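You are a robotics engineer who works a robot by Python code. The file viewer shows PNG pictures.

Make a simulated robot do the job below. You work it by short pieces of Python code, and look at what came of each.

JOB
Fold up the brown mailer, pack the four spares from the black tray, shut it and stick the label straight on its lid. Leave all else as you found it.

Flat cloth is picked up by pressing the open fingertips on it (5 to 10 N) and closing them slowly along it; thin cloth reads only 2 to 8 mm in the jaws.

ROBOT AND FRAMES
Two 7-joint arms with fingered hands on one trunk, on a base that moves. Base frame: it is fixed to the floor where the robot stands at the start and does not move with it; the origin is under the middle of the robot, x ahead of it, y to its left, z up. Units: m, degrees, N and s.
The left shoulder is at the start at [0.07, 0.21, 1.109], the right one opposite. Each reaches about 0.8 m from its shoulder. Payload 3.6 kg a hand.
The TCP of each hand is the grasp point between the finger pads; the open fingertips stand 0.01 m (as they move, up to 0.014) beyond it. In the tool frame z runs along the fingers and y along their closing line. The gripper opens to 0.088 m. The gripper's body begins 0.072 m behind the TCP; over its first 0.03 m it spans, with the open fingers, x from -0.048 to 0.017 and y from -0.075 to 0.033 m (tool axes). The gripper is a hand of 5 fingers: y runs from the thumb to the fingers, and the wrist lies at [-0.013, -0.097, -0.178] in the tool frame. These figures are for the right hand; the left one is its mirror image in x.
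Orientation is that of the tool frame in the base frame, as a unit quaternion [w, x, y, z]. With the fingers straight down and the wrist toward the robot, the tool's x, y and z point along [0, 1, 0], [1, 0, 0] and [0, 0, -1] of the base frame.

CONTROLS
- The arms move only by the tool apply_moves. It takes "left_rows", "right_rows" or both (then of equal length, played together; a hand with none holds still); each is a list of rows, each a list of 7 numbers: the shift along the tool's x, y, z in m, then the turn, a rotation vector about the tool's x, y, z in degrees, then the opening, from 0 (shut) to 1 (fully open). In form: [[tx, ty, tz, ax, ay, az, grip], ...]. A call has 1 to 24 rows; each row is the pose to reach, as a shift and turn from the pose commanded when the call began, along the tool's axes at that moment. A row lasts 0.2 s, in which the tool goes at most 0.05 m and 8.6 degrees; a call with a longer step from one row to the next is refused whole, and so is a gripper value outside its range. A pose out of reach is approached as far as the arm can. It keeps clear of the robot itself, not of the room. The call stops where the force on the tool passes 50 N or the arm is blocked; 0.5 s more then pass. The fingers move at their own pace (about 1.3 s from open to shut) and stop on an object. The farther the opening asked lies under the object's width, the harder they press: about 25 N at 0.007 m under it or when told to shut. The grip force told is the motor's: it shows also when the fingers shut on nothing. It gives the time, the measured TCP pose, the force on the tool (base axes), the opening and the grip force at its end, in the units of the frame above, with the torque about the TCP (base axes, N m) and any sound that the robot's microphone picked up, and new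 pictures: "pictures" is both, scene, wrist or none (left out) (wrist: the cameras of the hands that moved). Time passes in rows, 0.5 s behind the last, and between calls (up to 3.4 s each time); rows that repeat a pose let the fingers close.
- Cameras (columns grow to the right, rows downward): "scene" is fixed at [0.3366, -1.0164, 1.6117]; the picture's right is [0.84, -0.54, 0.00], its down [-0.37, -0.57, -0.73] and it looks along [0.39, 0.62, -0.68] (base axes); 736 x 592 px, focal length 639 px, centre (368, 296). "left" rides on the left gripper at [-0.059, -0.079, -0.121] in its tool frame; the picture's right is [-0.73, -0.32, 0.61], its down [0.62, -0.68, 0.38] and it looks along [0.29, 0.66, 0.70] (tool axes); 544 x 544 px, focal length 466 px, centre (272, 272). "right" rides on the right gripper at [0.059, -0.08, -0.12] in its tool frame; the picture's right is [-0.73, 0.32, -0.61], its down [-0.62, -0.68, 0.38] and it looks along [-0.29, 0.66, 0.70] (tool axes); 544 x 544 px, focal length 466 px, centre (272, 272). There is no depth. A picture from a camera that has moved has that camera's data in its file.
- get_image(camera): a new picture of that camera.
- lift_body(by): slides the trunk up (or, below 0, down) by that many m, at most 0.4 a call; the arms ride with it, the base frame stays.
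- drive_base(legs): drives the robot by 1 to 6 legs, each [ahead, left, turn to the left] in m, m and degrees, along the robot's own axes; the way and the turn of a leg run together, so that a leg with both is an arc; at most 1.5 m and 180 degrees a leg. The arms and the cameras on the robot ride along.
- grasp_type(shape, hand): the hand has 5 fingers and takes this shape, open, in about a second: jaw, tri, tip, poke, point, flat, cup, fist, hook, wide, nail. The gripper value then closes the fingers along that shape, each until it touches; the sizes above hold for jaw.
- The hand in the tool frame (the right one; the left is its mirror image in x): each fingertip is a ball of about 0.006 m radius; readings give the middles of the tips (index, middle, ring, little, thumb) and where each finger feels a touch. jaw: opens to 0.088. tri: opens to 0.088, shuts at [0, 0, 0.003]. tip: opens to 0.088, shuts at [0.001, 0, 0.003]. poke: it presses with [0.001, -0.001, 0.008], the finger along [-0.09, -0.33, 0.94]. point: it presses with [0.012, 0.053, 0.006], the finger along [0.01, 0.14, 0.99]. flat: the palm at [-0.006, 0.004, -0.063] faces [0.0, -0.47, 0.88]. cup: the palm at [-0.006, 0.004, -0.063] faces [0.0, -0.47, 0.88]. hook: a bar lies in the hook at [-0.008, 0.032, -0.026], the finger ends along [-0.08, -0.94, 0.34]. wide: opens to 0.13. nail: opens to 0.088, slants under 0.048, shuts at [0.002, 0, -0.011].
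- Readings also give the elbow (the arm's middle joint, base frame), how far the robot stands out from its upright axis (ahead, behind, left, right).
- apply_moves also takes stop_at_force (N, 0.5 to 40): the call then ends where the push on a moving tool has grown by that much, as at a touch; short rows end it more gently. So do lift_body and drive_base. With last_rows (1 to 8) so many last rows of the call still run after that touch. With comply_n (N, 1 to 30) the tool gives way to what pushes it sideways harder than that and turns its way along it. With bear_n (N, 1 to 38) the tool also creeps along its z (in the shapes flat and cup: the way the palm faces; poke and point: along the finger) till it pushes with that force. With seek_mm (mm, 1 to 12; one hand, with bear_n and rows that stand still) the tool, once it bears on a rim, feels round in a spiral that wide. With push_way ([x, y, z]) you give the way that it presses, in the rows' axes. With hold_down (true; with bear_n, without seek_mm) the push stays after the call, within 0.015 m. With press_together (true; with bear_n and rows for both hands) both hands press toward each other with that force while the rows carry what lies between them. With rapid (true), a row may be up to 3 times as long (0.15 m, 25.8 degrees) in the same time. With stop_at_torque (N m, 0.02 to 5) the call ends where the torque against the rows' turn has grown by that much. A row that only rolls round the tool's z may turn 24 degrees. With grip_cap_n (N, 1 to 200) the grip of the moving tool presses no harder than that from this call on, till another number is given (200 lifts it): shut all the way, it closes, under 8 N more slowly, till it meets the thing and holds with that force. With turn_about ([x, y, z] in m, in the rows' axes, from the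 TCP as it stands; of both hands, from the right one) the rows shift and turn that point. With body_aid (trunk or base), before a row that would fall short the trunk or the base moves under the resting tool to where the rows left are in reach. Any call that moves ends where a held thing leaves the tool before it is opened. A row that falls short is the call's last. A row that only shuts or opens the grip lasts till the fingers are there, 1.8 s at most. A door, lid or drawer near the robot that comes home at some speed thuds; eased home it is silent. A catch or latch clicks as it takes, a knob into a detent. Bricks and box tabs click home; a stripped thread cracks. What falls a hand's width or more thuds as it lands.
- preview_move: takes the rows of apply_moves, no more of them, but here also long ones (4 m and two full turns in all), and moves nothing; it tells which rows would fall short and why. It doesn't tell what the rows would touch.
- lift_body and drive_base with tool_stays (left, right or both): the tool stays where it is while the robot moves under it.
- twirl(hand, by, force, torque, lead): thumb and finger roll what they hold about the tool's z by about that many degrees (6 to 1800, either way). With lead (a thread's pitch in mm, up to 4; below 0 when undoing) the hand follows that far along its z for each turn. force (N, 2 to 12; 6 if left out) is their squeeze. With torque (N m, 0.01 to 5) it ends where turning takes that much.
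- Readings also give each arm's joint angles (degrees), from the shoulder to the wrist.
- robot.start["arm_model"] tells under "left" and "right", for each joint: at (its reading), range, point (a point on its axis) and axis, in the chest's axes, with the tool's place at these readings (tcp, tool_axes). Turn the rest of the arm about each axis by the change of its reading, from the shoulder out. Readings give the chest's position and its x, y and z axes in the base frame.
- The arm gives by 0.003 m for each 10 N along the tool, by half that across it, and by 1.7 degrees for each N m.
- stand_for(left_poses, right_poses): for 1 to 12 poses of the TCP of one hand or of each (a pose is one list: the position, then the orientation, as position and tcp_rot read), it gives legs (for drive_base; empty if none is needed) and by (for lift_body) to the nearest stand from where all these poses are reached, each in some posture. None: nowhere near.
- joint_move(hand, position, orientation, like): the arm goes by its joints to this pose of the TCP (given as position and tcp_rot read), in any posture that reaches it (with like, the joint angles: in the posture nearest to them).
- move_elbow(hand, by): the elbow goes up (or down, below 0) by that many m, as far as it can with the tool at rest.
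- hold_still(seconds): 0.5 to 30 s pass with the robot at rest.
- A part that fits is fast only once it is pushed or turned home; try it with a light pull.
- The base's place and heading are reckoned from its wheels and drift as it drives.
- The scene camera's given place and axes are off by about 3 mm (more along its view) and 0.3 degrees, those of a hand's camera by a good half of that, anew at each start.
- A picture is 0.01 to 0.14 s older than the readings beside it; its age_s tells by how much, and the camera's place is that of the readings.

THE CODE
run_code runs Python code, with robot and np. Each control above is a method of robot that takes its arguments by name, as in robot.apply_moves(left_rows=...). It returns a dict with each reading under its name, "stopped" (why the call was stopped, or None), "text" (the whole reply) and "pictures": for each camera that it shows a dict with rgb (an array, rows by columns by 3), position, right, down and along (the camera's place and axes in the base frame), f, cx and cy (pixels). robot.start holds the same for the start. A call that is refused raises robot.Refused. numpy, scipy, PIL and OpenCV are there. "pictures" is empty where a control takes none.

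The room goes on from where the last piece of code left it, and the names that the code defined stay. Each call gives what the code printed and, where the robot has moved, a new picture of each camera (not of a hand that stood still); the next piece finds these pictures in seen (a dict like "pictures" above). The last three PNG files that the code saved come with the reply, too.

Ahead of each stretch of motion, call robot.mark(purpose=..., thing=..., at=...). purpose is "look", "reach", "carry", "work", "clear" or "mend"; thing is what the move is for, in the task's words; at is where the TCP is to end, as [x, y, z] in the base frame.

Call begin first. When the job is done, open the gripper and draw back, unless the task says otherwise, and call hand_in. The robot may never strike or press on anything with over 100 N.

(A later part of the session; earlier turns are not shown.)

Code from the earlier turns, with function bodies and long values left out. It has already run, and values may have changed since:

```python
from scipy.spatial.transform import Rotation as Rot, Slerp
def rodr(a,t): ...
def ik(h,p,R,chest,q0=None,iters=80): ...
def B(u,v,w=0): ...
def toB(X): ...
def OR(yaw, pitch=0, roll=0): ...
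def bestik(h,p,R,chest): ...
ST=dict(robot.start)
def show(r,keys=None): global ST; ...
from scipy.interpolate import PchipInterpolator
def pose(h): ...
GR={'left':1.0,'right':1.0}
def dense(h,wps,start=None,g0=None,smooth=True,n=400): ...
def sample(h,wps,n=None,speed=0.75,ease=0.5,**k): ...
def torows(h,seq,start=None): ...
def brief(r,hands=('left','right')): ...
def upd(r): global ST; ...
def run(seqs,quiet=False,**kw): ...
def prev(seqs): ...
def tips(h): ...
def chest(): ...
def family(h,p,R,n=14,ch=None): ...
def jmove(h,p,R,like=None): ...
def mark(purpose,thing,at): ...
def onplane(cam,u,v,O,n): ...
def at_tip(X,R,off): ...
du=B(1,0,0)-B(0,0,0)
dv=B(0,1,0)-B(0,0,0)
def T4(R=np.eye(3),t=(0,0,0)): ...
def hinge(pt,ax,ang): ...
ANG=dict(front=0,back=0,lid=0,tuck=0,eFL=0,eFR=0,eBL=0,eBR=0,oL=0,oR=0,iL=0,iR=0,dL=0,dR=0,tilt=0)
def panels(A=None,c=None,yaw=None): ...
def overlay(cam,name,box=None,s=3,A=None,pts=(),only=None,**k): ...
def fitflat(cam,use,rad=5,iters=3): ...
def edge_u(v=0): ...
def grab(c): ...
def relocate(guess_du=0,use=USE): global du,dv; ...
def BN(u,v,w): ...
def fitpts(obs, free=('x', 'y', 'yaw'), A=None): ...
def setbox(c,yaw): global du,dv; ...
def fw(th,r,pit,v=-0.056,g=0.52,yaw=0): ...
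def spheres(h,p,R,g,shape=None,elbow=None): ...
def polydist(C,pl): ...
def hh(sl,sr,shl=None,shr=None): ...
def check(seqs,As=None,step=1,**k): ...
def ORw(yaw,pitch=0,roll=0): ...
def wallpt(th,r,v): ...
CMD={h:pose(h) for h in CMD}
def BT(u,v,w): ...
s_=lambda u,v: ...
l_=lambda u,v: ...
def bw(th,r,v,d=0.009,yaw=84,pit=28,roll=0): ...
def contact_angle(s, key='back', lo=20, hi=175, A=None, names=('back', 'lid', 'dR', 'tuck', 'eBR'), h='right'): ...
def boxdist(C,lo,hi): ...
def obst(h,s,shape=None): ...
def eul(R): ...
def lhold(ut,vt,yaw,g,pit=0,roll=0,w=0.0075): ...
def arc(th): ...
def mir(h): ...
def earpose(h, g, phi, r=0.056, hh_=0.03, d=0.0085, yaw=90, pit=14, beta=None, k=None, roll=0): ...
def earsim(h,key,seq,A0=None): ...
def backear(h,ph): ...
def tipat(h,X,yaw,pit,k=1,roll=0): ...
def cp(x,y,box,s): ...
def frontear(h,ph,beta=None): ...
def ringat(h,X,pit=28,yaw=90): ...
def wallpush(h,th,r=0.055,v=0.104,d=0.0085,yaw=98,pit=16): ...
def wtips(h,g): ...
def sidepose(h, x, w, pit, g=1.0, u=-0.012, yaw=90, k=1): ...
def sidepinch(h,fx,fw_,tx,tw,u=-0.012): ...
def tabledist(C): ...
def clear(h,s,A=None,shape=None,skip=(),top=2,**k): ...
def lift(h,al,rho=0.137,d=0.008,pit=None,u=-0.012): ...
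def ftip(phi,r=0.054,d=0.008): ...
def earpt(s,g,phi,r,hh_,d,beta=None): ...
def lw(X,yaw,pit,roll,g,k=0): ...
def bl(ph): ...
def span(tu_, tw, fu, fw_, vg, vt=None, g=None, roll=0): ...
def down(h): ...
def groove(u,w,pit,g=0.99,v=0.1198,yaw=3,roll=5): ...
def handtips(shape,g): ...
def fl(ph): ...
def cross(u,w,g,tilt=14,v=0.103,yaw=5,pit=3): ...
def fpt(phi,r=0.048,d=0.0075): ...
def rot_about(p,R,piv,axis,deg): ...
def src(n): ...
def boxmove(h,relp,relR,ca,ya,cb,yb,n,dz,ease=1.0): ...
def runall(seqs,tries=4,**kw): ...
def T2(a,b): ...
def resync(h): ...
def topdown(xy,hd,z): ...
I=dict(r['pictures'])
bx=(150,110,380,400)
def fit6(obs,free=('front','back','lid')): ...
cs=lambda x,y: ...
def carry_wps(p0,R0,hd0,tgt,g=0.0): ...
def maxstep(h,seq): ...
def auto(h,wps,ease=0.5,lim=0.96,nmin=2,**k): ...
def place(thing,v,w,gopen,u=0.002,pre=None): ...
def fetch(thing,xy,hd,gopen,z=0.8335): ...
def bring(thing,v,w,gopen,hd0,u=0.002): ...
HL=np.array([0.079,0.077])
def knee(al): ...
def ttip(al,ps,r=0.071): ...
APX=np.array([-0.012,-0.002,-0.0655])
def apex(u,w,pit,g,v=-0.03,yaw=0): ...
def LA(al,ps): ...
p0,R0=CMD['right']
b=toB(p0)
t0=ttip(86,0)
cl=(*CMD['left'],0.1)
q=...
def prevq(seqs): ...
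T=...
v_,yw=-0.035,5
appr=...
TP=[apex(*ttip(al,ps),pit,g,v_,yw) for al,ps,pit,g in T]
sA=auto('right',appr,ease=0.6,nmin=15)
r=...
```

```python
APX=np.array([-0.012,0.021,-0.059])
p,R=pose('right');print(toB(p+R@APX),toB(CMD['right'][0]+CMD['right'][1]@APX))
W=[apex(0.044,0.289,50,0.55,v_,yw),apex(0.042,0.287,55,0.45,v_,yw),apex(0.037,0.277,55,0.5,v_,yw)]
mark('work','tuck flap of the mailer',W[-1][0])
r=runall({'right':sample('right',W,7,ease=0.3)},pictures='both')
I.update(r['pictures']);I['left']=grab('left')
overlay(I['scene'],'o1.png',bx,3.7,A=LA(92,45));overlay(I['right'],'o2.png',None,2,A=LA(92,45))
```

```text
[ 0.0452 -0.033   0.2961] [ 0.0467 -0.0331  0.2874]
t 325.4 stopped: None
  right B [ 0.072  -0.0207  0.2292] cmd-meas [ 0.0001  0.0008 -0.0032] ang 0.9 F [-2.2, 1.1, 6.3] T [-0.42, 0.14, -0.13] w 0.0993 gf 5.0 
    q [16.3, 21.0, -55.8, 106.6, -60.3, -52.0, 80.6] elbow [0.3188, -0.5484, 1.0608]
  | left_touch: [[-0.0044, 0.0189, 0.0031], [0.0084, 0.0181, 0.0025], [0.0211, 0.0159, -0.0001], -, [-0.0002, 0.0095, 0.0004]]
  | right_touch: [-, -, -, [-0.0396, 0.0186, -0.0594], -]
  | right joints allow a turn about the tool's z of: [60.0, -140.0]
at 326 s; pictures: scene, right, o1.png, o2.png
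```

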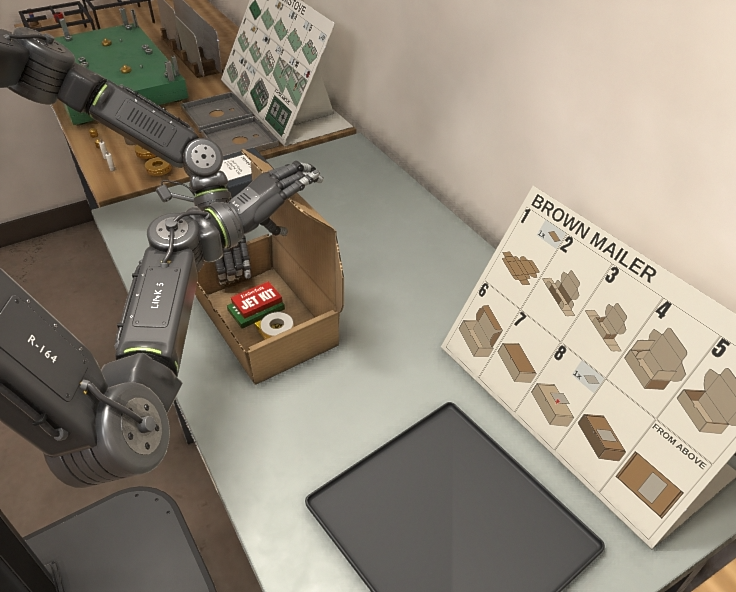

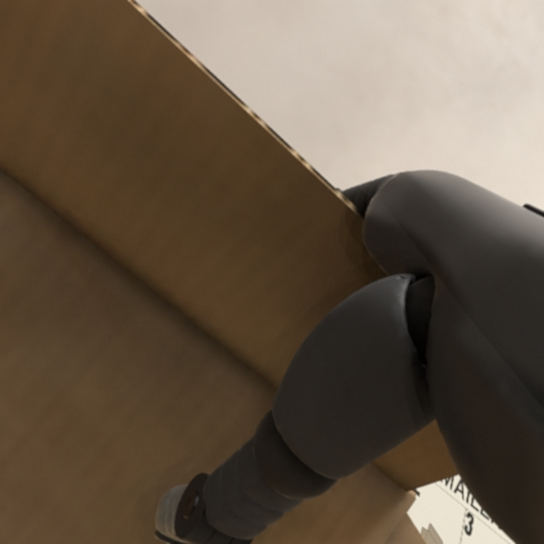

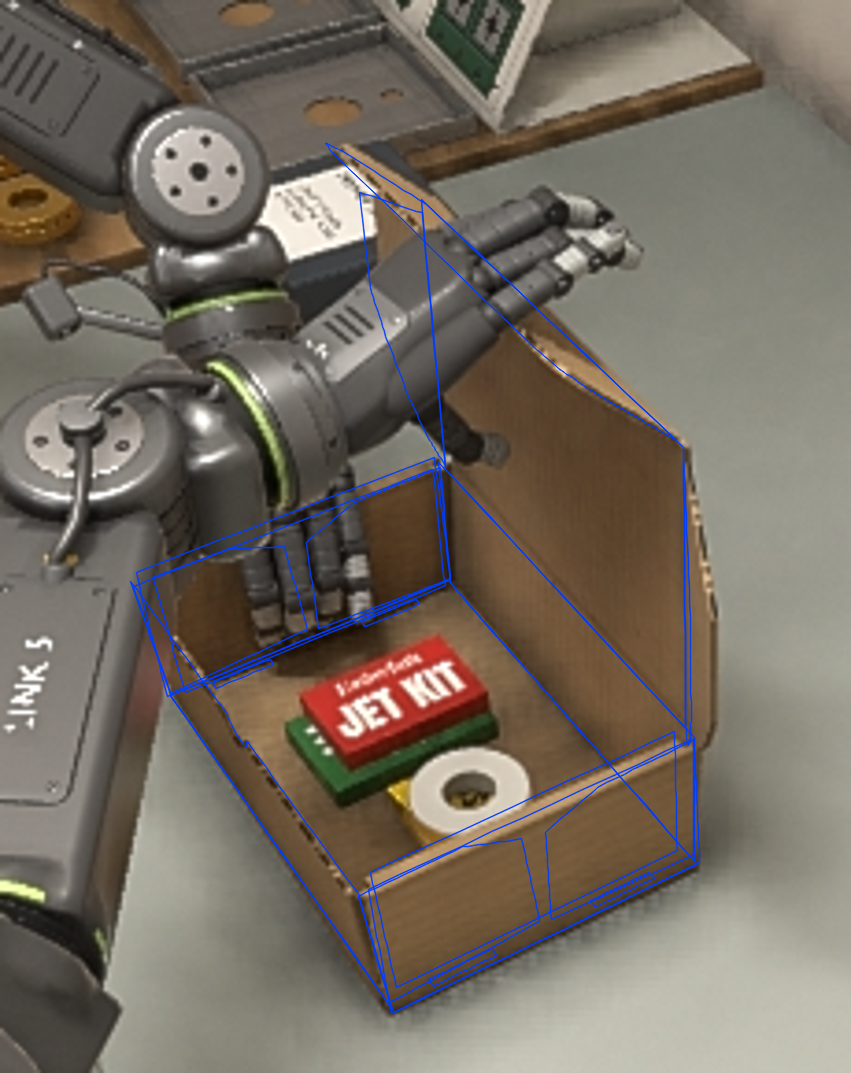

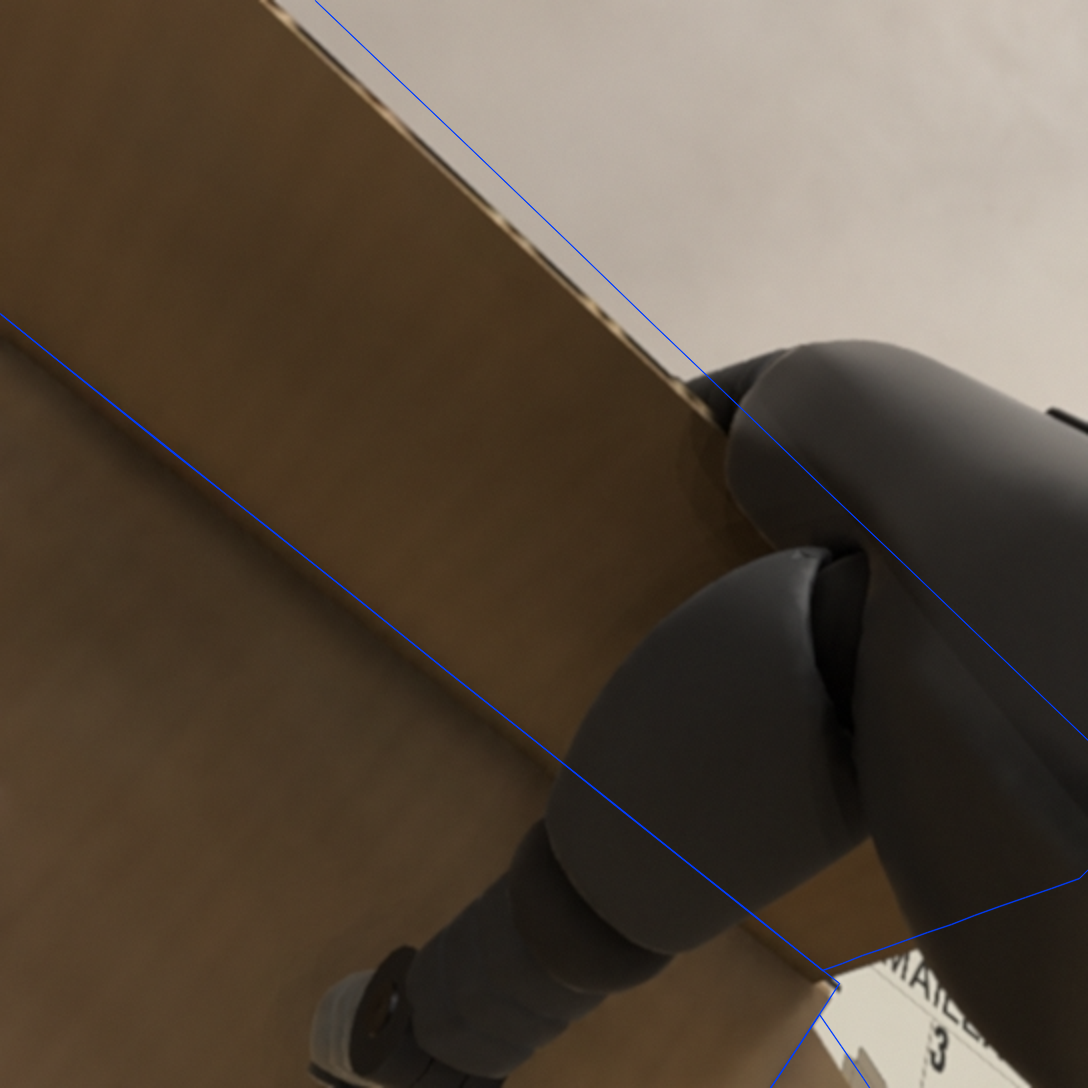

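```python
W=[apex(0.039,0.255,54,1.0,v_,yw),apex(0.045,0.229,59,1.0,v_,yw),apex(0.050,0.204,66,1.0,v_,yw)]
cl=(*CMD['left'],0.1)
print([hh(cl,s) for s in W],clear('right',W[-1],LA(106,120),top=4),prevq({'right':W}))
mark('work','tuck flap of the mailer',W[-1][0])
r=runall({'right':sample('right',W,8,ease=0.5)},pictures='both')
I.update(r['pictures']);I['left']=grab('left')
overlay(I['scene'],'o1.png',bx,3.7,A=LA(106,120));overlay(I['right'],'o2.png',None,2,A=LA(106,120))
```

```text
[(128, 'f0', 'cam'), (98, 'f0', 'cam'), (70, 'f0', 'cam')] [(-8, 'tuck', 'f3'), (3, 'lid', 'f1'), (15, 'front', 'wrist'), (26, 'back', 'th')] every row is in reach
t 330.0 stopped: None
  right B [ 0.0935 -0.0207  0.1631] cmd-meas [ 0.0006  0.0017 -0.0023] ang 0.5 F [-1.8, 1.0, 3.4] T [-0.15, 0.0, -0.15] w 0.1296 gf 0.1 
    q [18.8, 16.6, -61.4, 81.3, -91.7, -53.4, 116.5] elbow [0.3288, -0.5266, 1.0616]
  | left_touch: [[-0.0048, 0.0188, 0.0037], [0.0077, 0.0179, 0.0016], [0.0218, 0.0173, -0.0003], -, [-0.0001, 0.0093, 0.0005]]
  | right_touch: [-, -, -, [-0.0412, 0.018, -0.0599], -]
  | right joints allow a turn about the tool's z of: [70.0, -250.0]
at 330 s; pictures: scene, right, o1.png, o2.png
```

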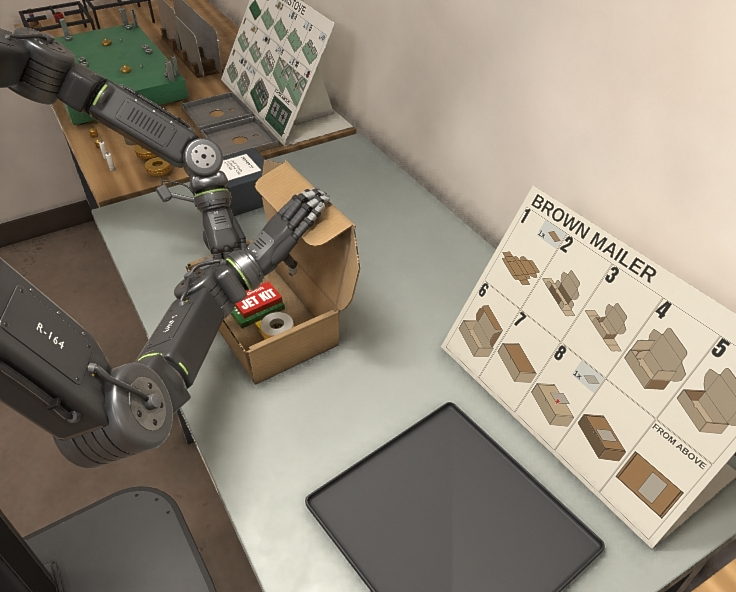

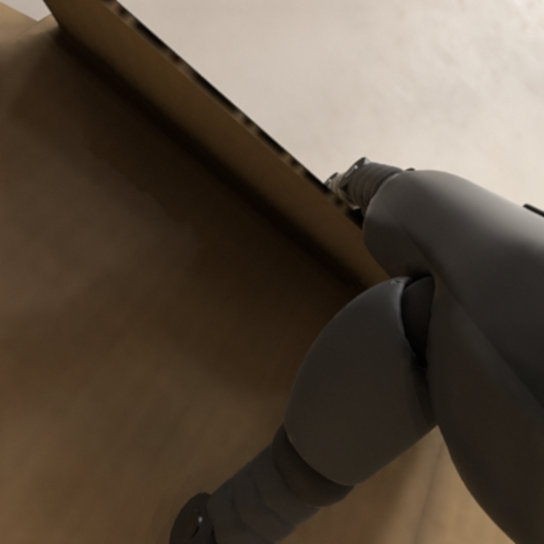

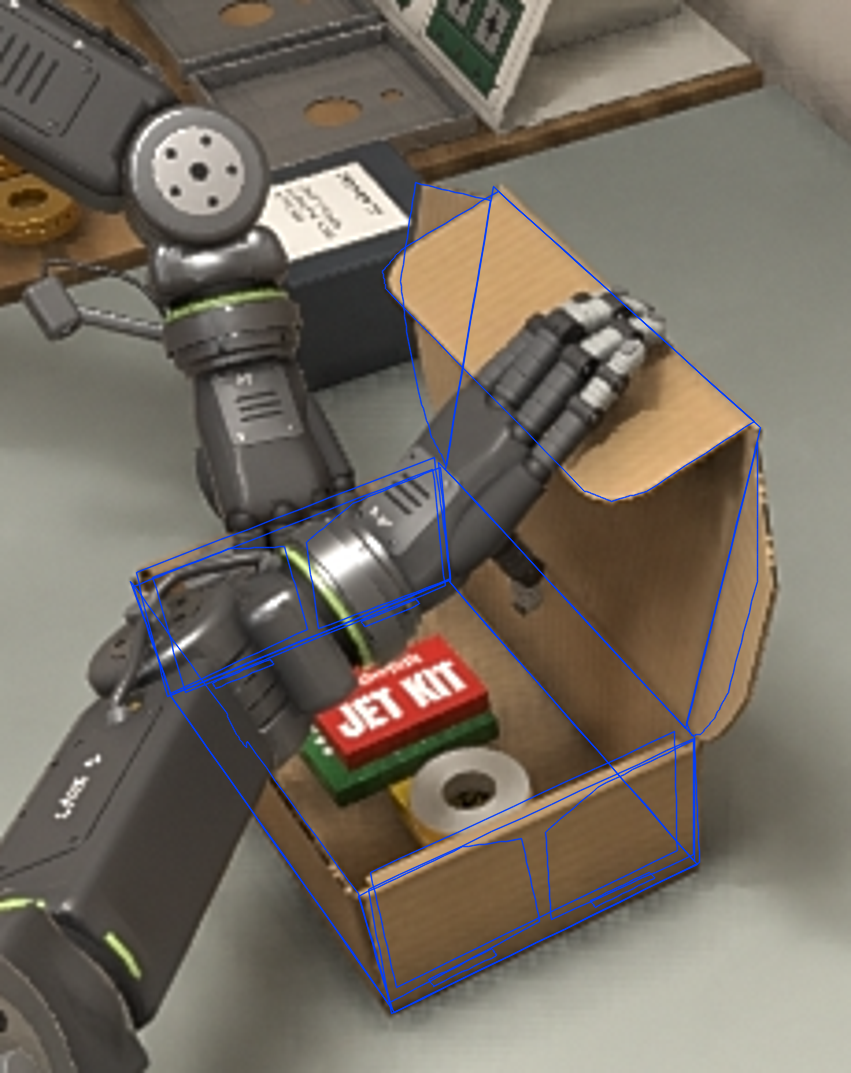

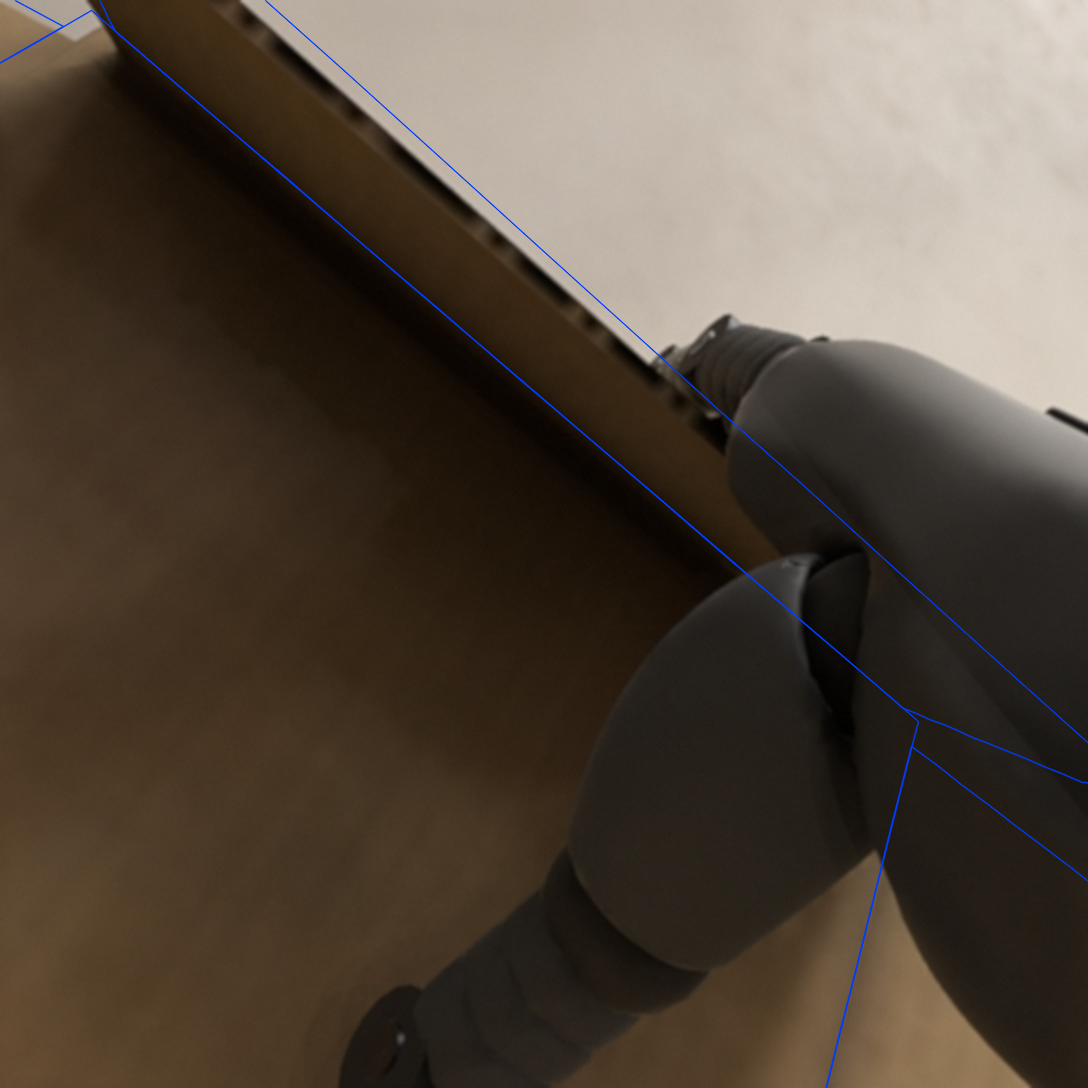

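```python
def vpose(h,u,v,w,pit,g,dn=0):
    s=1 if h=='right' else -1
    R=OR(-s*pit,0,s*(90-dn));return (at_tip(B(u,-s*v,w),R,APX*mir(h)),R,g)
ANG.update(LA(95,58),dR=15,dL=0)
wR=[apex(0.040,0.24,58,1.0,v_,yw),apex(0.024,0.276,52,1.0,v_,yw),apex(-0.035,0.285,48,0.9,-0.06,0)]
Rm=OR(-22,25,45);wR+=[(at_tip(B(-0.04,-0.15,0.24),Rm,APX),Rm,0.7),vpose('right',0.03,0.205,0.177,44,0.55)]
sR=auto('right',wR,ease=0.5);print(len(sR))
q=ST['right_joint angles']
for s in sR:
    q,e,m=ik('right',s[0],s[1],chest(),q,40);print(toB(s[0]).round(3),clear('right',s),np.round(q),round(m))
print(prevq({'right':sR}))
tL=vpose('left',0.03,0.205,0.177,44,0.55)
family('left',tL[0],tL[1],20)
p,R=CMD['left']
wL=[(p+[0,0,0.075]-0.008*dv-0.006*du,OR(-86,7,-6),0.3),(B(-0.035,0.16,0.14),OR(-45,8,-35),0.45),(B(0.0,0.18,0.175),OR(5,4,-68),0.55),tL]
GR['left']=0.25
sL=auto('left',wL,ease=0.5);print(len(sL))
q=ST['left_joint angles']
for s in sL:
    q,e,m=ik('left',s[0],s[1],chest(),q,40);print(toB(s[0]).round(3),clear('left',s),np.round(q),round(m))
print(prevq({'left':sL}))
```

```text
19
[ 0.088 -0.019  0.173] [(-8, 'tuck', 'f1'), (2, 'lid', 'f2')] [ 14.  16. -55.  88. -88. -47. 108.] 34
[ 0.077 -0.02   0.192] [(-9, 'tuck', 'f2'), (21, 'lid', 'f2')] [  9.  15. -48.  97. -79. -41.  93.] 38
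[ 0.061 -0.02   0.22 ] [(-3, 'tuck', 'f3'), (49, 'lid', 'f1')] [  5.  13. -43. 108. -63. -41.  72.] 36
[ 0.028 -0.029  0.228] [(10, 'tuck', 'f2'), (57, 'lid', 'f1')] [ -1.  13. -42. 116. -60. -44.  64.] 28
[-0.005 -0.048  0.23 ] [(5, 'tuck', 'f1'), (73, 'lid', 'f1')] [ -8.  14. -40. 123. -60. -47.  60.] 21
[-0.012 -0.059  0.228] [(1, 'tuck', 'f1'), (72, 'lid', 'f1')] [-10.  17. -38. 126. -53. -46.  63.] 18
[-0.017 -0.07   0.223] [(4, 'tuck', 'f0'), (69, 'lid', 'f1')] [-12.  19. -35. 128. -47. -44.  67.] 16
[-0.021 -0.08   0.217] [(13, 'tuck', 'f0'), (66, 'lid', 'f1')] [-14.  22. -31. 129. -40. -41.  71.] 15
[-0.024 -0.088  0.209] [(24, 'tuck', 'f0'), (61, 'dR', 'f2')] [-16.  23. -27. 129. -32. -37.  74.] 15
[-0.025 -0.097  0.203] [(34, 'tuck', 'f0'), (58, 'dR', 'f2')] [-17.  24. -23. 128. -23. -32.  75.] 16
[-0.026 -0.105  0.2  ] [(42, 'tuck', 'f0'), (56, 'dR', 'f2')] [-20.  23. -19. 126. -14. -27.  74.] 18
[-0.022 -0.113  0.197] [(49, 'tuck', 'f0'), (51, 'dR', 'f2')] [-22.  19. -14. 124.  -7. -20.  72.] 20
[-0.014 -0.12   0.195] [(43, 'dR', 'f2'), (54, 'tuck', 'f0')] [-22.  16. -11. 120.   1. -15.  68.] 24
[-0.003 -0.126  0.193] [(33, 'dR', 'f2'), (58, 'tuck', 'f0')] [-21.  14.  -9. 117.  11. -11.  65.] 27
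[ 0.009 -0.132  0.191] [(21, 'dR', 'f2'), (57, 'lid', 'f0')] [-19.  13.  -8. 113.  20.  -7.  61.] 31
[ 0.022 -0.138  0.19 ] [(8, 'dR', 'f2'), (54, 'lid', 'f0')] [-17.  12.  -8. 109.  29.  -4.  57.] 35
[ 0.035 -0.142  0.189] [(-4, 'dR', 'f2'), (54, 'lid', 'f0')] [-14.  12.  -9. 106.  37.  -2.  54.] 35
[ 0.046 -0.145  0.189] [(-4, 'dR', 'f0'), (55, 'lid', 'f1')] [-12.  13. -10. 103.  45.   1.  52.] 36
[ 0.056 -0.148  0.189] [(3, 'dR', 'f0'), (54, 'lid', 'th')] [-10.  13. -11. 100.  51.   3.  50.] 36
every row is in reach
    [ -13.    7.   -8.  102. -127.   -3. -138.] m30 elbow [ 0.1789 -0.0066  1.0347]
    [-13.   7.  -8. 102.  51.   2.  44.] m30 elbow [ 0.1788 -0.0072  1.0346]
    [-14.  -2.   0. 102.  98.  -8. -11.] m21 elbow [ 0.1753 -0.052   1.0334]
    [  17.   45.  -65.  102.  -71.  -51. -154.] m18 elbow [0.2995 0.1582 1.1171]
25
[-0.02   0.127  0.048] [(0, 'iL', 'f0'), (5, 'eBL', 'f3')] [ 37.  38. -63.  78.  96. -59. -73.] 22
[-0.022  0.124  0.077] [(5, 'iL', 'f0'), (10, 'eFL', 'f0')] [ 37.  41. -62.  85.  95. -57. -66.] 24
[-0.024  0.123  0.097] [(14, 'iL', 'f1'), (20, 'oL', 'f1')] [ 36.  44. -61.  91.  95. -55. -59.] 26
[-0.026  0.124  0.106] [(21, 'iL', 'f2'), (25, 'oL', 'f2')] [ 35.  45. -59.  92.  96. -55. -55.] 26
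[-0.028  0.127  0.114] [(27, 'iL', 'f2'), (29, 'oL', 'f2')] [ 33.  46. -56.  93.  97. -54. -51.] 27
[-0.03   0.133  0.121] [(32, 'iL', 'f2'), (33, 'oL', 'f2')] [ 30.  47. -53.  94.  98. -54. -46.] 27
[-0.032  0.14   0.126] [(36, 'oL', 'f2'), (37, 'iL', 'f2')] [ 27.  48. -50.  95. 100. -53. -42.] 28
[-0.034  0.148  0.131] [(40, 'oL', 'f2'), (42, 'iL', 'f2')] [ 24.  49. -46.  95. 101. -53. -38.] 28
[-0.035  0.155  0.135] [(45, 'oL', 'f2'), (49, 'iL', 'f2')] [ 20.  50. -42.  96. 102. -52. -33.] 29
[-0.035  0.16   0.14 ] [(52, 'oL', 'f2'), (53, 'dL', 'f3')] [ 16.  50. -37.  97. 102. -51. -27.] 30
[-0.034  0.164  0.146] [(55, 'dL', 'f3'), (60, 'oL', 'f2')] [ 10.  49. -30.  98. 103. -50. -24.] 31
[-0.031  0.168  0.152] [(55, 'dL', 'f3'), (68, 'oL', 'f2')] [  4.  47. -22.  99. 103. -49. -21.] 32
[-0.026  0.172  0.157] [(55, 'dL', 'f3'), (76, 'oL', 'f2')] [ -1.  43. -16. 100. 102. -48. -18.] 33
[-0.02   0.175  0.162] [(53, 'dL', 'f2'), (80, 'lid', 'f0')] [ -4.  40. -11. 100. 101. -46. -13.] 35
[-0.014  0.178  0.167] [(49, 'dL', 'f2'), (77, 'lid', 'f0')] [ -7.  36.  -7. 101.  99. -44.  -9.] 37
[-0.007  0.179  0.171] [(43, 'dL', 'f2'), (76, 'lid', 'f0')] [-10.  33.  -4. 102.  97. -42.  -4.] 39
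[-0.001  0.18   0.175] [(38, 'dL', 'f1'), (75, 'lid', 'f0')] [-11.  30.  -2. 104.  94. -38.   2.] 40
[0.006 0.179 0.178] [(33, 'dL', 'f1'), (75, 'lid', 'f0')] [-13.  26.  -0. 105.  93. -34.   4.] 39
[0.013 0.176 0.18 ] [(27, 'dL', 'f1'), (74, 'lid', 'f0')] [-14.  23.  -0. 105.  92. -28.   4.] 39
[0.021 0.172 0.182] [(21, 'dL', 'f1'), (72, 'lid', 'f0')] [-15.  20.  -2. 106.  92. -22.   5.] 38
[0.029 0.167 0.184] [(14, 'dL', 'f1'), (69, 'lid', 'f0')] [-15.  18.  -4. 105.  92. -15.   5.] 39
[0.037 0.162 0.186] [(8, 'dL', 'f1'), (66, 'lid', 'f0')] [-15.  15.  -5. 105.  93.  -9.   4.] 38
[0.044 0.157 0.187] [(2, 'dL', 'f1'), (62, 'lid', 'f1')] [-14.  11.  -5. 104.  94.  -7.   1.] 34
[0.05  0.152 0.188] [(-3, 'dL', 'f1'), (59, 'lid', 'f1')] [-14.   4.  -3. 103.  96.  -7.  -4.] 27
[0.056 0.148 0.189] [(-7, 'dL', 'f1'), (54, 'lid', 'th')] [-14.  -2.   0. 102.  98.  -8. -11.] 21
every row is in reach
at 330 s; pictures: scene
```

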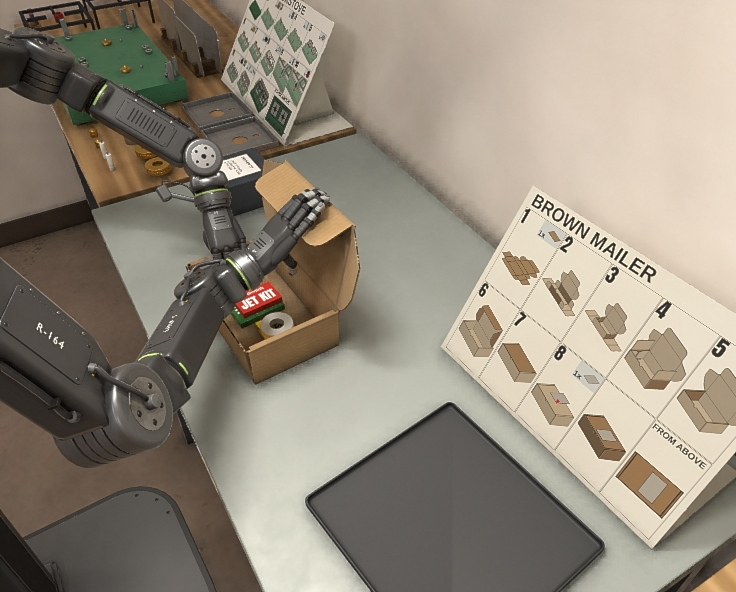

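```python
GR['left']=0.0
wR=[apex(0.040,0.24,58,1.0,v_,yw),apex(0.024,0.278,52,1.0,v_,yw),apex(-0.038,0.288,48,0.9,-0.06,0)]
Rm=OR(-22,25,45);wR+=[(at_tip(B(-0.045,-0.165,0.24),Rm,APX),Rm,0.7),vpose('right',0.015,0.228,0.177,44,0.55)]
p,R=CMD['left']
tL=vpose('left',0.015,0.228,0.177,44,0.55)
wL=[(p+[0,0,0.072]-0.008*dv-0.006*du,OR(-82,7,-8),0.3),(B(-0.035,0.165,0.14),OR(-40,8,-38),0.45),(B(-0.005,0.19,0.175),OR(8,4,-70),0.55),tL]
sLm=auto('left',wL,ease=0.3,g0=0.25,lim=0.98)
sL=[(p,R,0.0)]*5+[(p,R,0.25)]+sLm
sR=sample('right',wR,len(sL)-6,ease=0.2);sR=sample('right',wR[:3],6,ease=0.5)
st=(sR[-1][0],sR[-1][1]);sR+=sample('right',wR[3:],len(sLm),ease=0.5,start=st,g0=0.9)
print(len(sL),len(sR),maxstep('left',sL),maxstep('right',sR),min(hh(a,b_) for a,b_ in zip(sL,sR)),min(clear('left',s)[0] for s in sL[9:]),min(clear('right',s)[0] for s in sR[6:]))
mark('clear','tuck flap of the mailer',sR[5][0])
r=run({'left':sL[:6],'right':sR[:6]},pictures='none')
if not r['stopped']:
    mark('reach','side flaps of the lid',sR[-1][0])
    r=run({'left':sL[6:],'right':sR[6:]},pictures='both')
    I.update(r['pictures'])
    overlay(I['scene'],'o1.png',bx,3.7);overlay(I['right'],'o2.png',None,2);overlay(I['left'],'o3.png',None,2)
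```

```text
28 28 (np.float64(0.5943495408926133), np.float64(0.9651845748734745)) (np.float64(0.6894544711096563), np.float64(0.6188539986726702)) (83, 'f0', 'cam') (16, 'dL', 'f1') (4, 'tuck', 'f1')
t 332.0 stopped: None
  left B [-0.0187  0.1313  0.0234] cmd-meas [ 0.0002 -0.0006 -0.0008] ang 0.2 F [-0.4, -1.0, 1.5] T [0.05, 0.01, 0.02] w 0.0176 gf 0.0 
    q [52.6, 37.3, -92.6, 71.5, 117.9, -46.8, -85.7] elbow [0.4268, 0.1211, 1.1805]
  right B [-0.0084 -0.0507  0.2336] cmd-meas [ 0.0001  0.0027 -0.0007] ang 0.6 F [-0.4, 1.0, -0.3] T [0.02, 0.02, 0.0] w 0.1191 gf 0.1 
    q [4.9, 25.4, -54.9, 124.3, -56.7, -63.1, 70.4] elbow [0.2625, -0.5708, 1.0542]
  | left_touch: [[-0.0094, 0.0213, -0.0529], -, -, [0.036, 0.0248, -0.0513], -]
  | left joints allow a turn about the tool's z of: [100.0, -30.0]
  | right joints allow a turn about the tool's z of: [60.0, -270.0]
t 337.1 stopped: None
  left B [0.0405 0.1709 0.1878] cmd-meas [0.0004 0.0001 0.0012] ang 0.4 F [-0.3, 0.6, 0.2] T [0.01, 0.0, -0.01] w 0.0715 gf 0.0 
    q [-16.5, 7.3, -3.2, 104.1, 141.8, -3.8, -45.5] elbow [0.1614, -0.0042, 1.0414]
  right B [ 0.0421 -0.1721  0.1896] cmd-meas [-0.0013  0.0011 -0.0006] ang 0.2 F [0.1, -0.9, -0.3] T [-0.02, 0.02, 0.0] w 0.0731 gf 0.1 
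    q [-13.7, 11.4, -4.7, 102.0, -43.8, 4.6, 143.7] elbow [0.1738, -0.5202, 1.0405]
  | left joints allow a turn about the tool's z of: [130.0, -40.0]
  | right joints allow a turn about the tool's z of: [200.0, -100.0]
at 337 s; pictures: scene, right, left, o1.png, o2.png, o3.png
```

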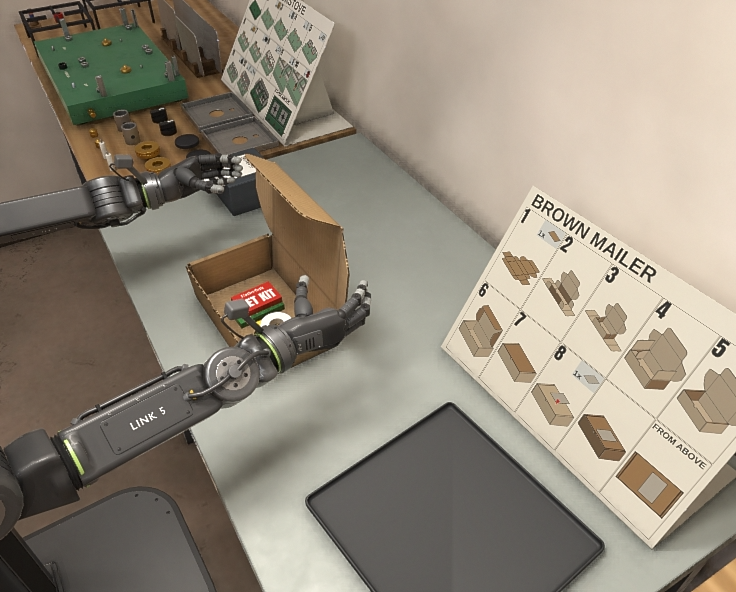

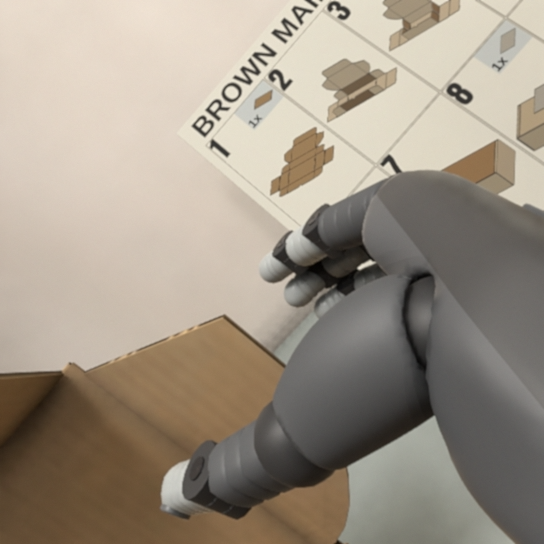

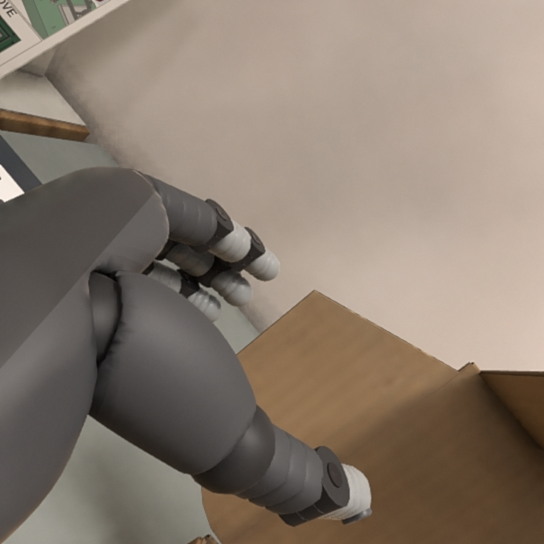

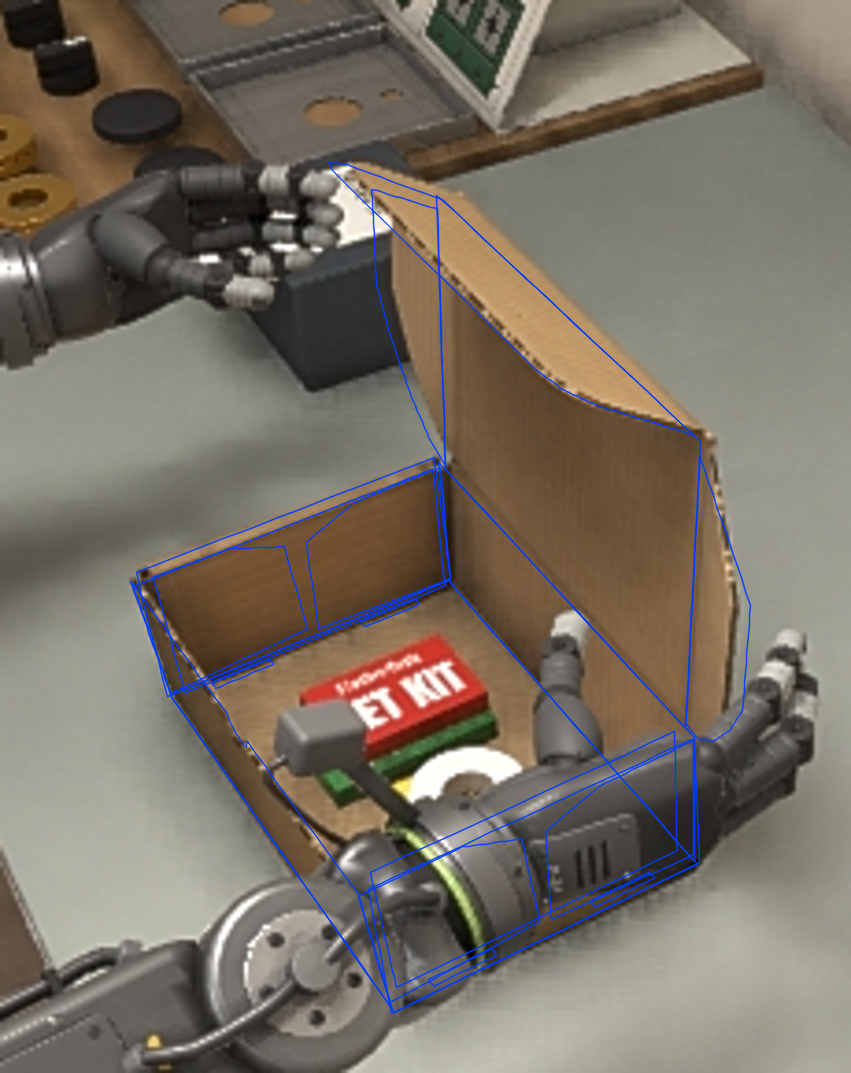

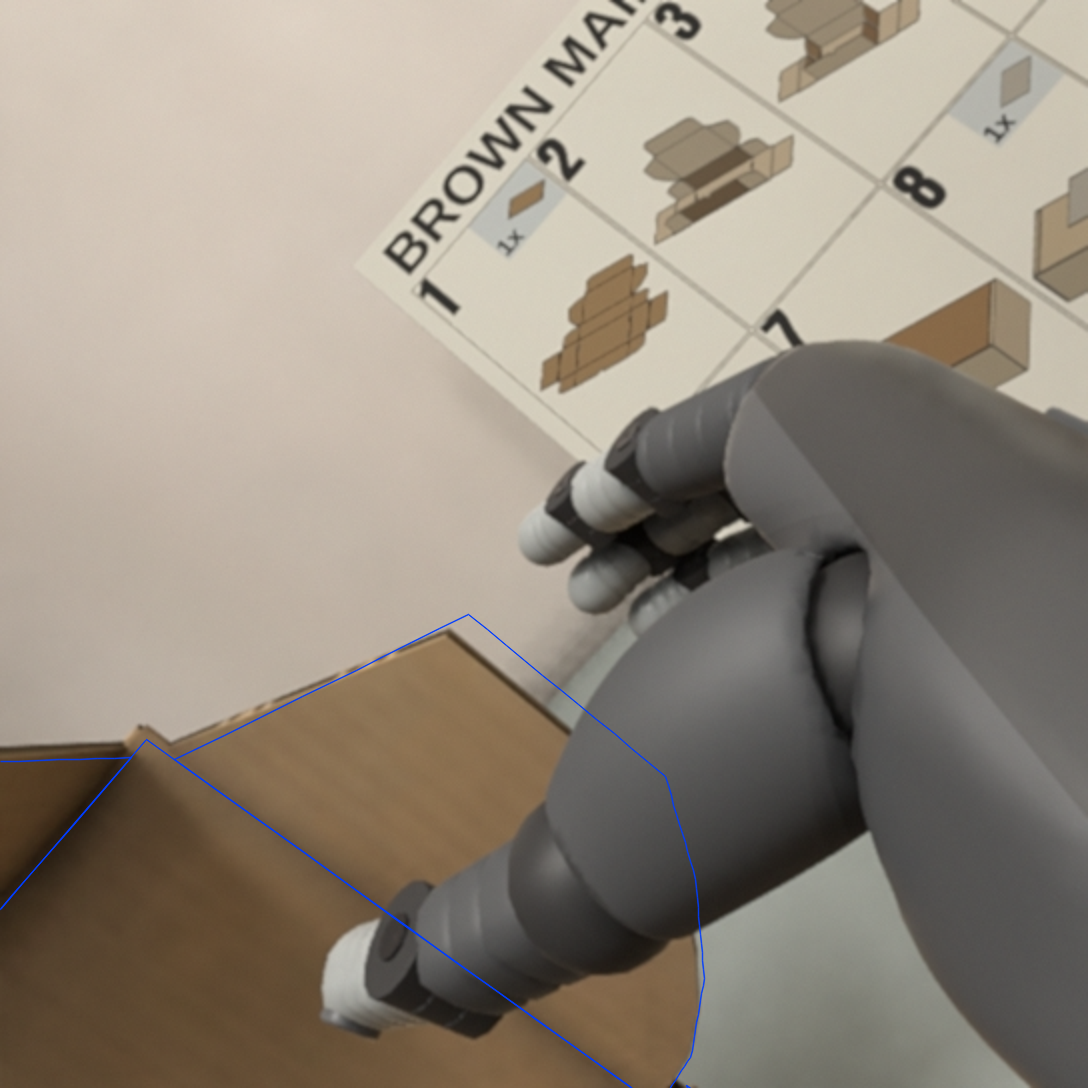

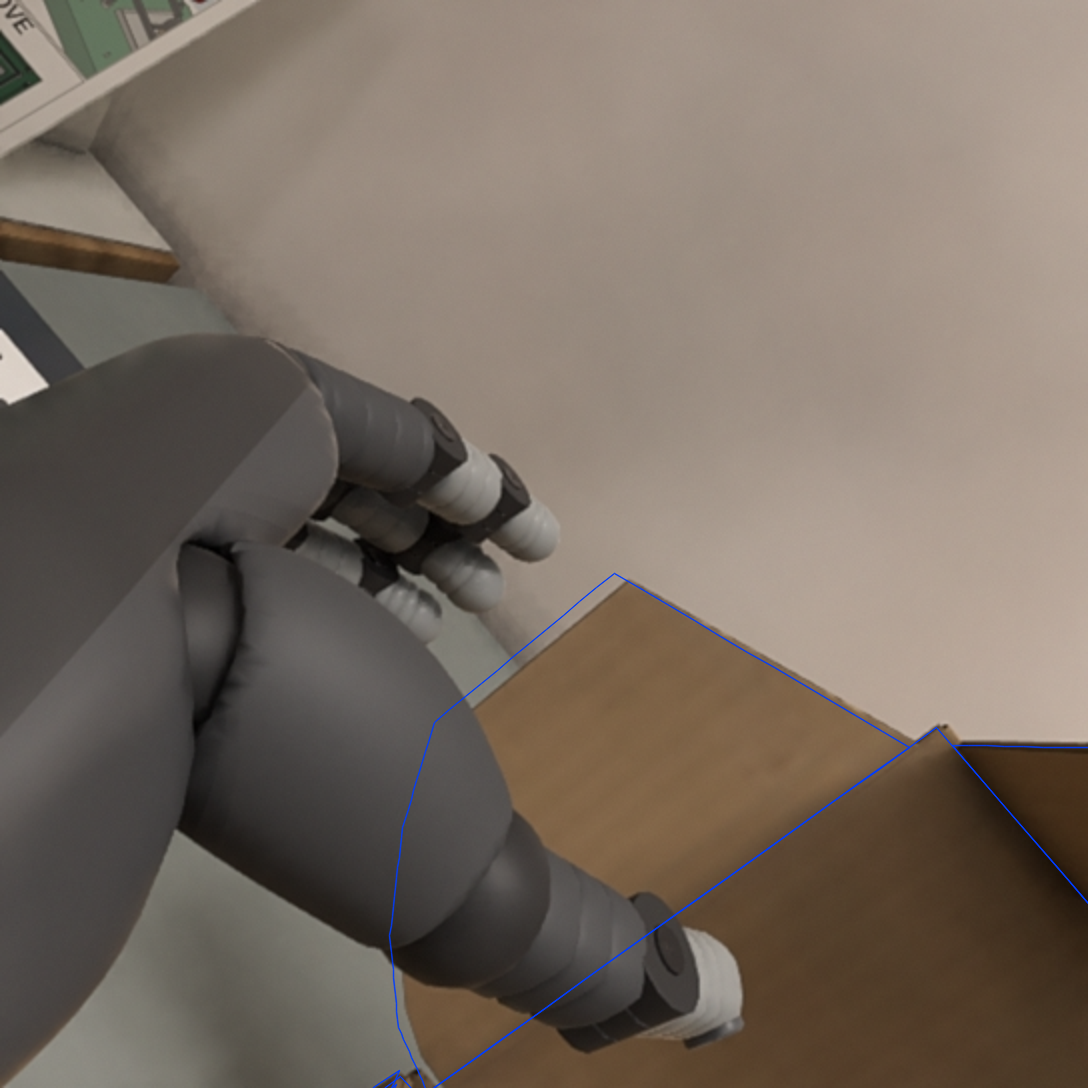

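```python
sc=I['scene']
obs=[(sc,'lid',1,*cs(709,440)),(sc,'oR',0,*cs(392,1012)),(sc,'oR',3,*cs(697,863)),(sc,'base',3,*cs(168,694)),(sc,'back',2,*cs(438,458)),(sc,'tuck',4,*cs(345,165)),(sc,'tuck',3,*cs(562,388)),
(I['left'],'dL',5,314,290.5),(I['left'],'lid',2,471,364),(I['right'],'dR',5,224,316),(I['right'],'lid',1,72,365)]
A,c,yaw=fitpts(obs,('x','y','yaw','lid','tuck','dL','dR'))
setbox(c,yaw);ANG.update(A);al=180-ANG['back']-ANG['lid'];print(al)
wc=0.177;ul=0.079-(wc-0.077)/np.tan(np.radians(al))
def vf(h,ph,pit,g,out=0): f=np.radians(ph);return vpose(h,ul-0.068*np.sin(f),0.111+0.068*np.cos(f)+out,wc,pit,g)
WL=[vpose('left',0.066,0.224,wc,40,0.5),vf('left',0,29,0.3,0.02),vf('left',1,31,0.3,0.0),vf('left',12,45,0.3,-0.001),vf('left',27,55,0.3,-0.001)]
WR=[vpose('right',0.045,0.222,wc,44,0.55),vf('right',25,44,0.55,0.02),vf('right',27,44,0.55,0.0),vf('right',45,45,0.55,-0.001),vf('right',52,46,0.6,-0.001)]
def sync(WL,WR,ns):
    out={}
    for h,W in (('left',WL),('right',WR)):
        P_=np.array([CMD[h][0]]+[w[0] for w in W]);rot=Rot.from_matrix(np.array([CMD[h][1]]+[w[1] for w in W]));gs=[GR[h]]+[w[2] for w in W]
        k=np.r_[0,np.cumsum(ns)];fp=PchipInterpolator(k,P_);fr=Slerp(k,rot)
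        out[h]=[(fp(i),fr(i).as_matrix(),float(np.interp(i,k,gs))) for i in range(1,k[-1]+1)]
    return out
sq=sync(WL,WR,[3,3,2,3,3])
for a,b_ in zip(sq['left'],sq['right']): print(clear('left',a),clear('right',b_),hh(a,b_)[0])
print(maxstep('left',sq['left']),maxstep('right',sq['right']),prevq(sq))
```

```text
{'x': np.float64(0.6097), 'y': np.float64(-0.2567), 'yaw': np.float64(1.8102), 'lid': np.float64(-4.1461), 'tuck': np.float64(59.6909), 'dL': np.float64(5.2651), 'dR': np.float64(25.7259)} res [ 0.4  0.1  0.8  0.9  1.6  0.1  1.   0.8  0.6  1.4 -1.1  2.1 -4.3 -4.7 -4.9  0.5 -3.  -1.   4.5  2.1  5.8 -0.5]
96.14611242670648
[(12, 'dL', 'f0'), (58, 'lid', 'th')] [(25, 'dR', 'f0'), (65, 'lid', 'th')] 268
[(20, 'dL', 'f0'), (43, 'lid', 'th')] [(32, 'dR', 'f0'), (55, 'lid', 'th')] 266
[(21, 'dL', 'th'), (34, 'lid', 'th')] [(26, 'dR', 'th'), (46, 'lid', 'th')] 261
[(13, 'dL', 'th'), (27, 'lid', 'th')] [(23, 'dR', 'th'), (37, 'lid', 'th')] 252
[(7, 'dL', 'th'), (17, 'lid', 'th')] [(21, 'dR', 'f3'), (28, 'lid', 'th')] 234
[(3, 'dL', 'th'), (9, 'lid', 'th')] [(10, 'dR', 'f3'), (25, 'lid', 'th')] 216
[(0, 'dL', 'f3'), (4, 'lid', 'th')] [(-1, 'dR', 'f3'), (26, 'lid', 'th')] 192
[(-7, 'dL', 'f3'), (3, 'lid', 'th')] [(-8, 'dR', 'f3'), (27, 'lid', 'th')] 175
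[(-7, 'dL', 'f2'), (1, 'lid', 'th')] [(-8, 'dR', 'f2'), (25, 'lid', 'f0')] 170
[(-10, 'dL', 'f3'), (-1, 'lid', 'th')] [(-8, 'dR', 'f0'), (17, 'lid', 'f0')] 167
[(-8, 'dL', 'f0'), (-3, 'lid', 'th')] [(-7, 'dR', 'f1'), (12, 'lid', 'f0')] 164
[(-8, 'dL', 'f1'), (-3, 'lid', 'th')] [(-9, 'dR', 'f2'), (10, 'lid', 'f0')] 161
[(-7, 'dL', 'f0'), (-2, 'lid', 'th')] [(-8, 'dR', 'f1'), (9, 'lid', 'f0')] 157
[(-7, 'dL', 'f3'), (1, 'lid', 'th')] [(-6, 'dR', 'f1'), (9, 'lid', 'f0')] 153
(np.float64(0.4050314162112641), np.float64(0.54263565891473)) (np.float64(0.2555347279955492), np.float64(0.03875968992248167)) left hand would fall short: row 14 (row 14: the arm would meet the robot's body; short by 0.005 m and 5.0 degrees; another posture of the arm reaches the last pose; with body_aid the robot looks for a place from which the rows are in reach)
at 337 s; pictures: scene
```

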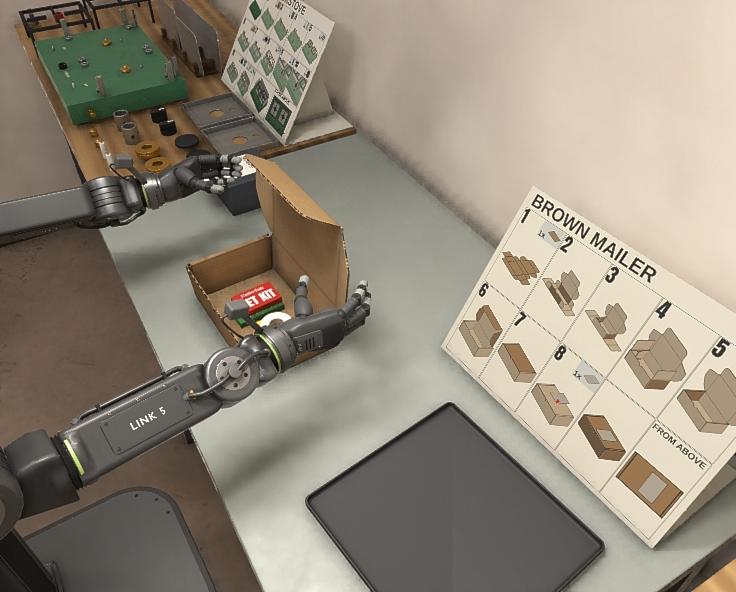

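```python
PAD=np.array([-0.010,0.0452,-0.0406])
def paddle(h,u,v,w,toe=0,dn=0,rl=0):
    # flat hand upright, fingers along +u; toe>0: fingertips inward; dn: fingers down; rl: thumb side outward
    s=1 if h=='right' else -1
    R=OR(-s*(37-toe),0,s*90);R=rodr(dv,np.radians(dn))@rodr(du,np.radians(s*rl))@R
    return (at_tip(B(u,-s*v,w),R,PAD*mir(h)),R,1.0)
def vpose(h,u,v,w,pit,g,dn=0):
    s=1 if h=='right' else -1
    R=rodr(dv,np.radians(dn))@OR(-s*pit,0,s*90);return (at_tip(B(u,-s*v,w),R,APX*mir(h)),R,g)
for h in ('left','right'):
    print(h)
    for s in (vf(h,27,55,0.3),vf(h,76,50,0.9),paddle(h,ul,0.112,wc,0,10),paddle(h,0.005,0.112,0.151,0,10)):
        q0=ST[h+'_joint angles']
        print(np.round(ik(h,s[0],s[1],chest(),[5,35,-50,105,100,35,20])[0]),np.round(ik(h,s[0],s[1],chest(),q0)[0]))
    W=(WL if h=='left' else WR)+[vf(h,50,52,0.6),vf(h,76,50,0.9),vf(h,45,45,0.9,0.02),paddle(h,0.0,0.19,wc,0,10),paddle(h,ul,0.18,wc,0,10),paddle(h,ul,0.112,wc,0,10),paddle(h,0.05,0.112,0.172,0,10),paddle(h,0.005,0.112,0.151,0,10)]
    print(prevq({h:W}))
```

```text
left
[ -1.  13. -27.  94.  97.  31.   5.] [ -6. -23.  10.  94. 110.  -9. -43.]
[ -4.  13. -33.  98.  95.  33.   4.] [-14. -23.   2.  98. 114. -10. -47.]
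[ 14.  29. -52. 100. 130.  35.  -4.] [ 14.  29. -52. 100. 130.  35.  -4.]
[ -3.  28. -46. 107. 115.  34.  -2.] [ -3.  28. -46. 107. 115.  34.  -2.]
left hand would fall short: row 5, 6, 7 (row 5: the arm would meet the robot's body; short by 0.004 m and 5.0 degrees; another posture of the arm reaches the last pose; with body_aid the robot looks for a place from which the rows are in reach)
right
[  1.  15. -27.  93.  97.  27.   7.] [-5. -9. -2. 93. 31.  3. 51.]
[ -3.  16. -33.  98.  96.  29.   6.] [-12.  -8.  -8.  98.  32.   3.  49.]
[ 19.  33. -57.  99. 130.  33.   2.] [ -4.   3. -14.  99.  15. -15.  79.]
[ -0.  33. -49. 107. 116.  32.   3.] [-19.   4. -15. 107.  21.  -8.  71.]
every row is in reach
at 337 s; pictures: scene
```

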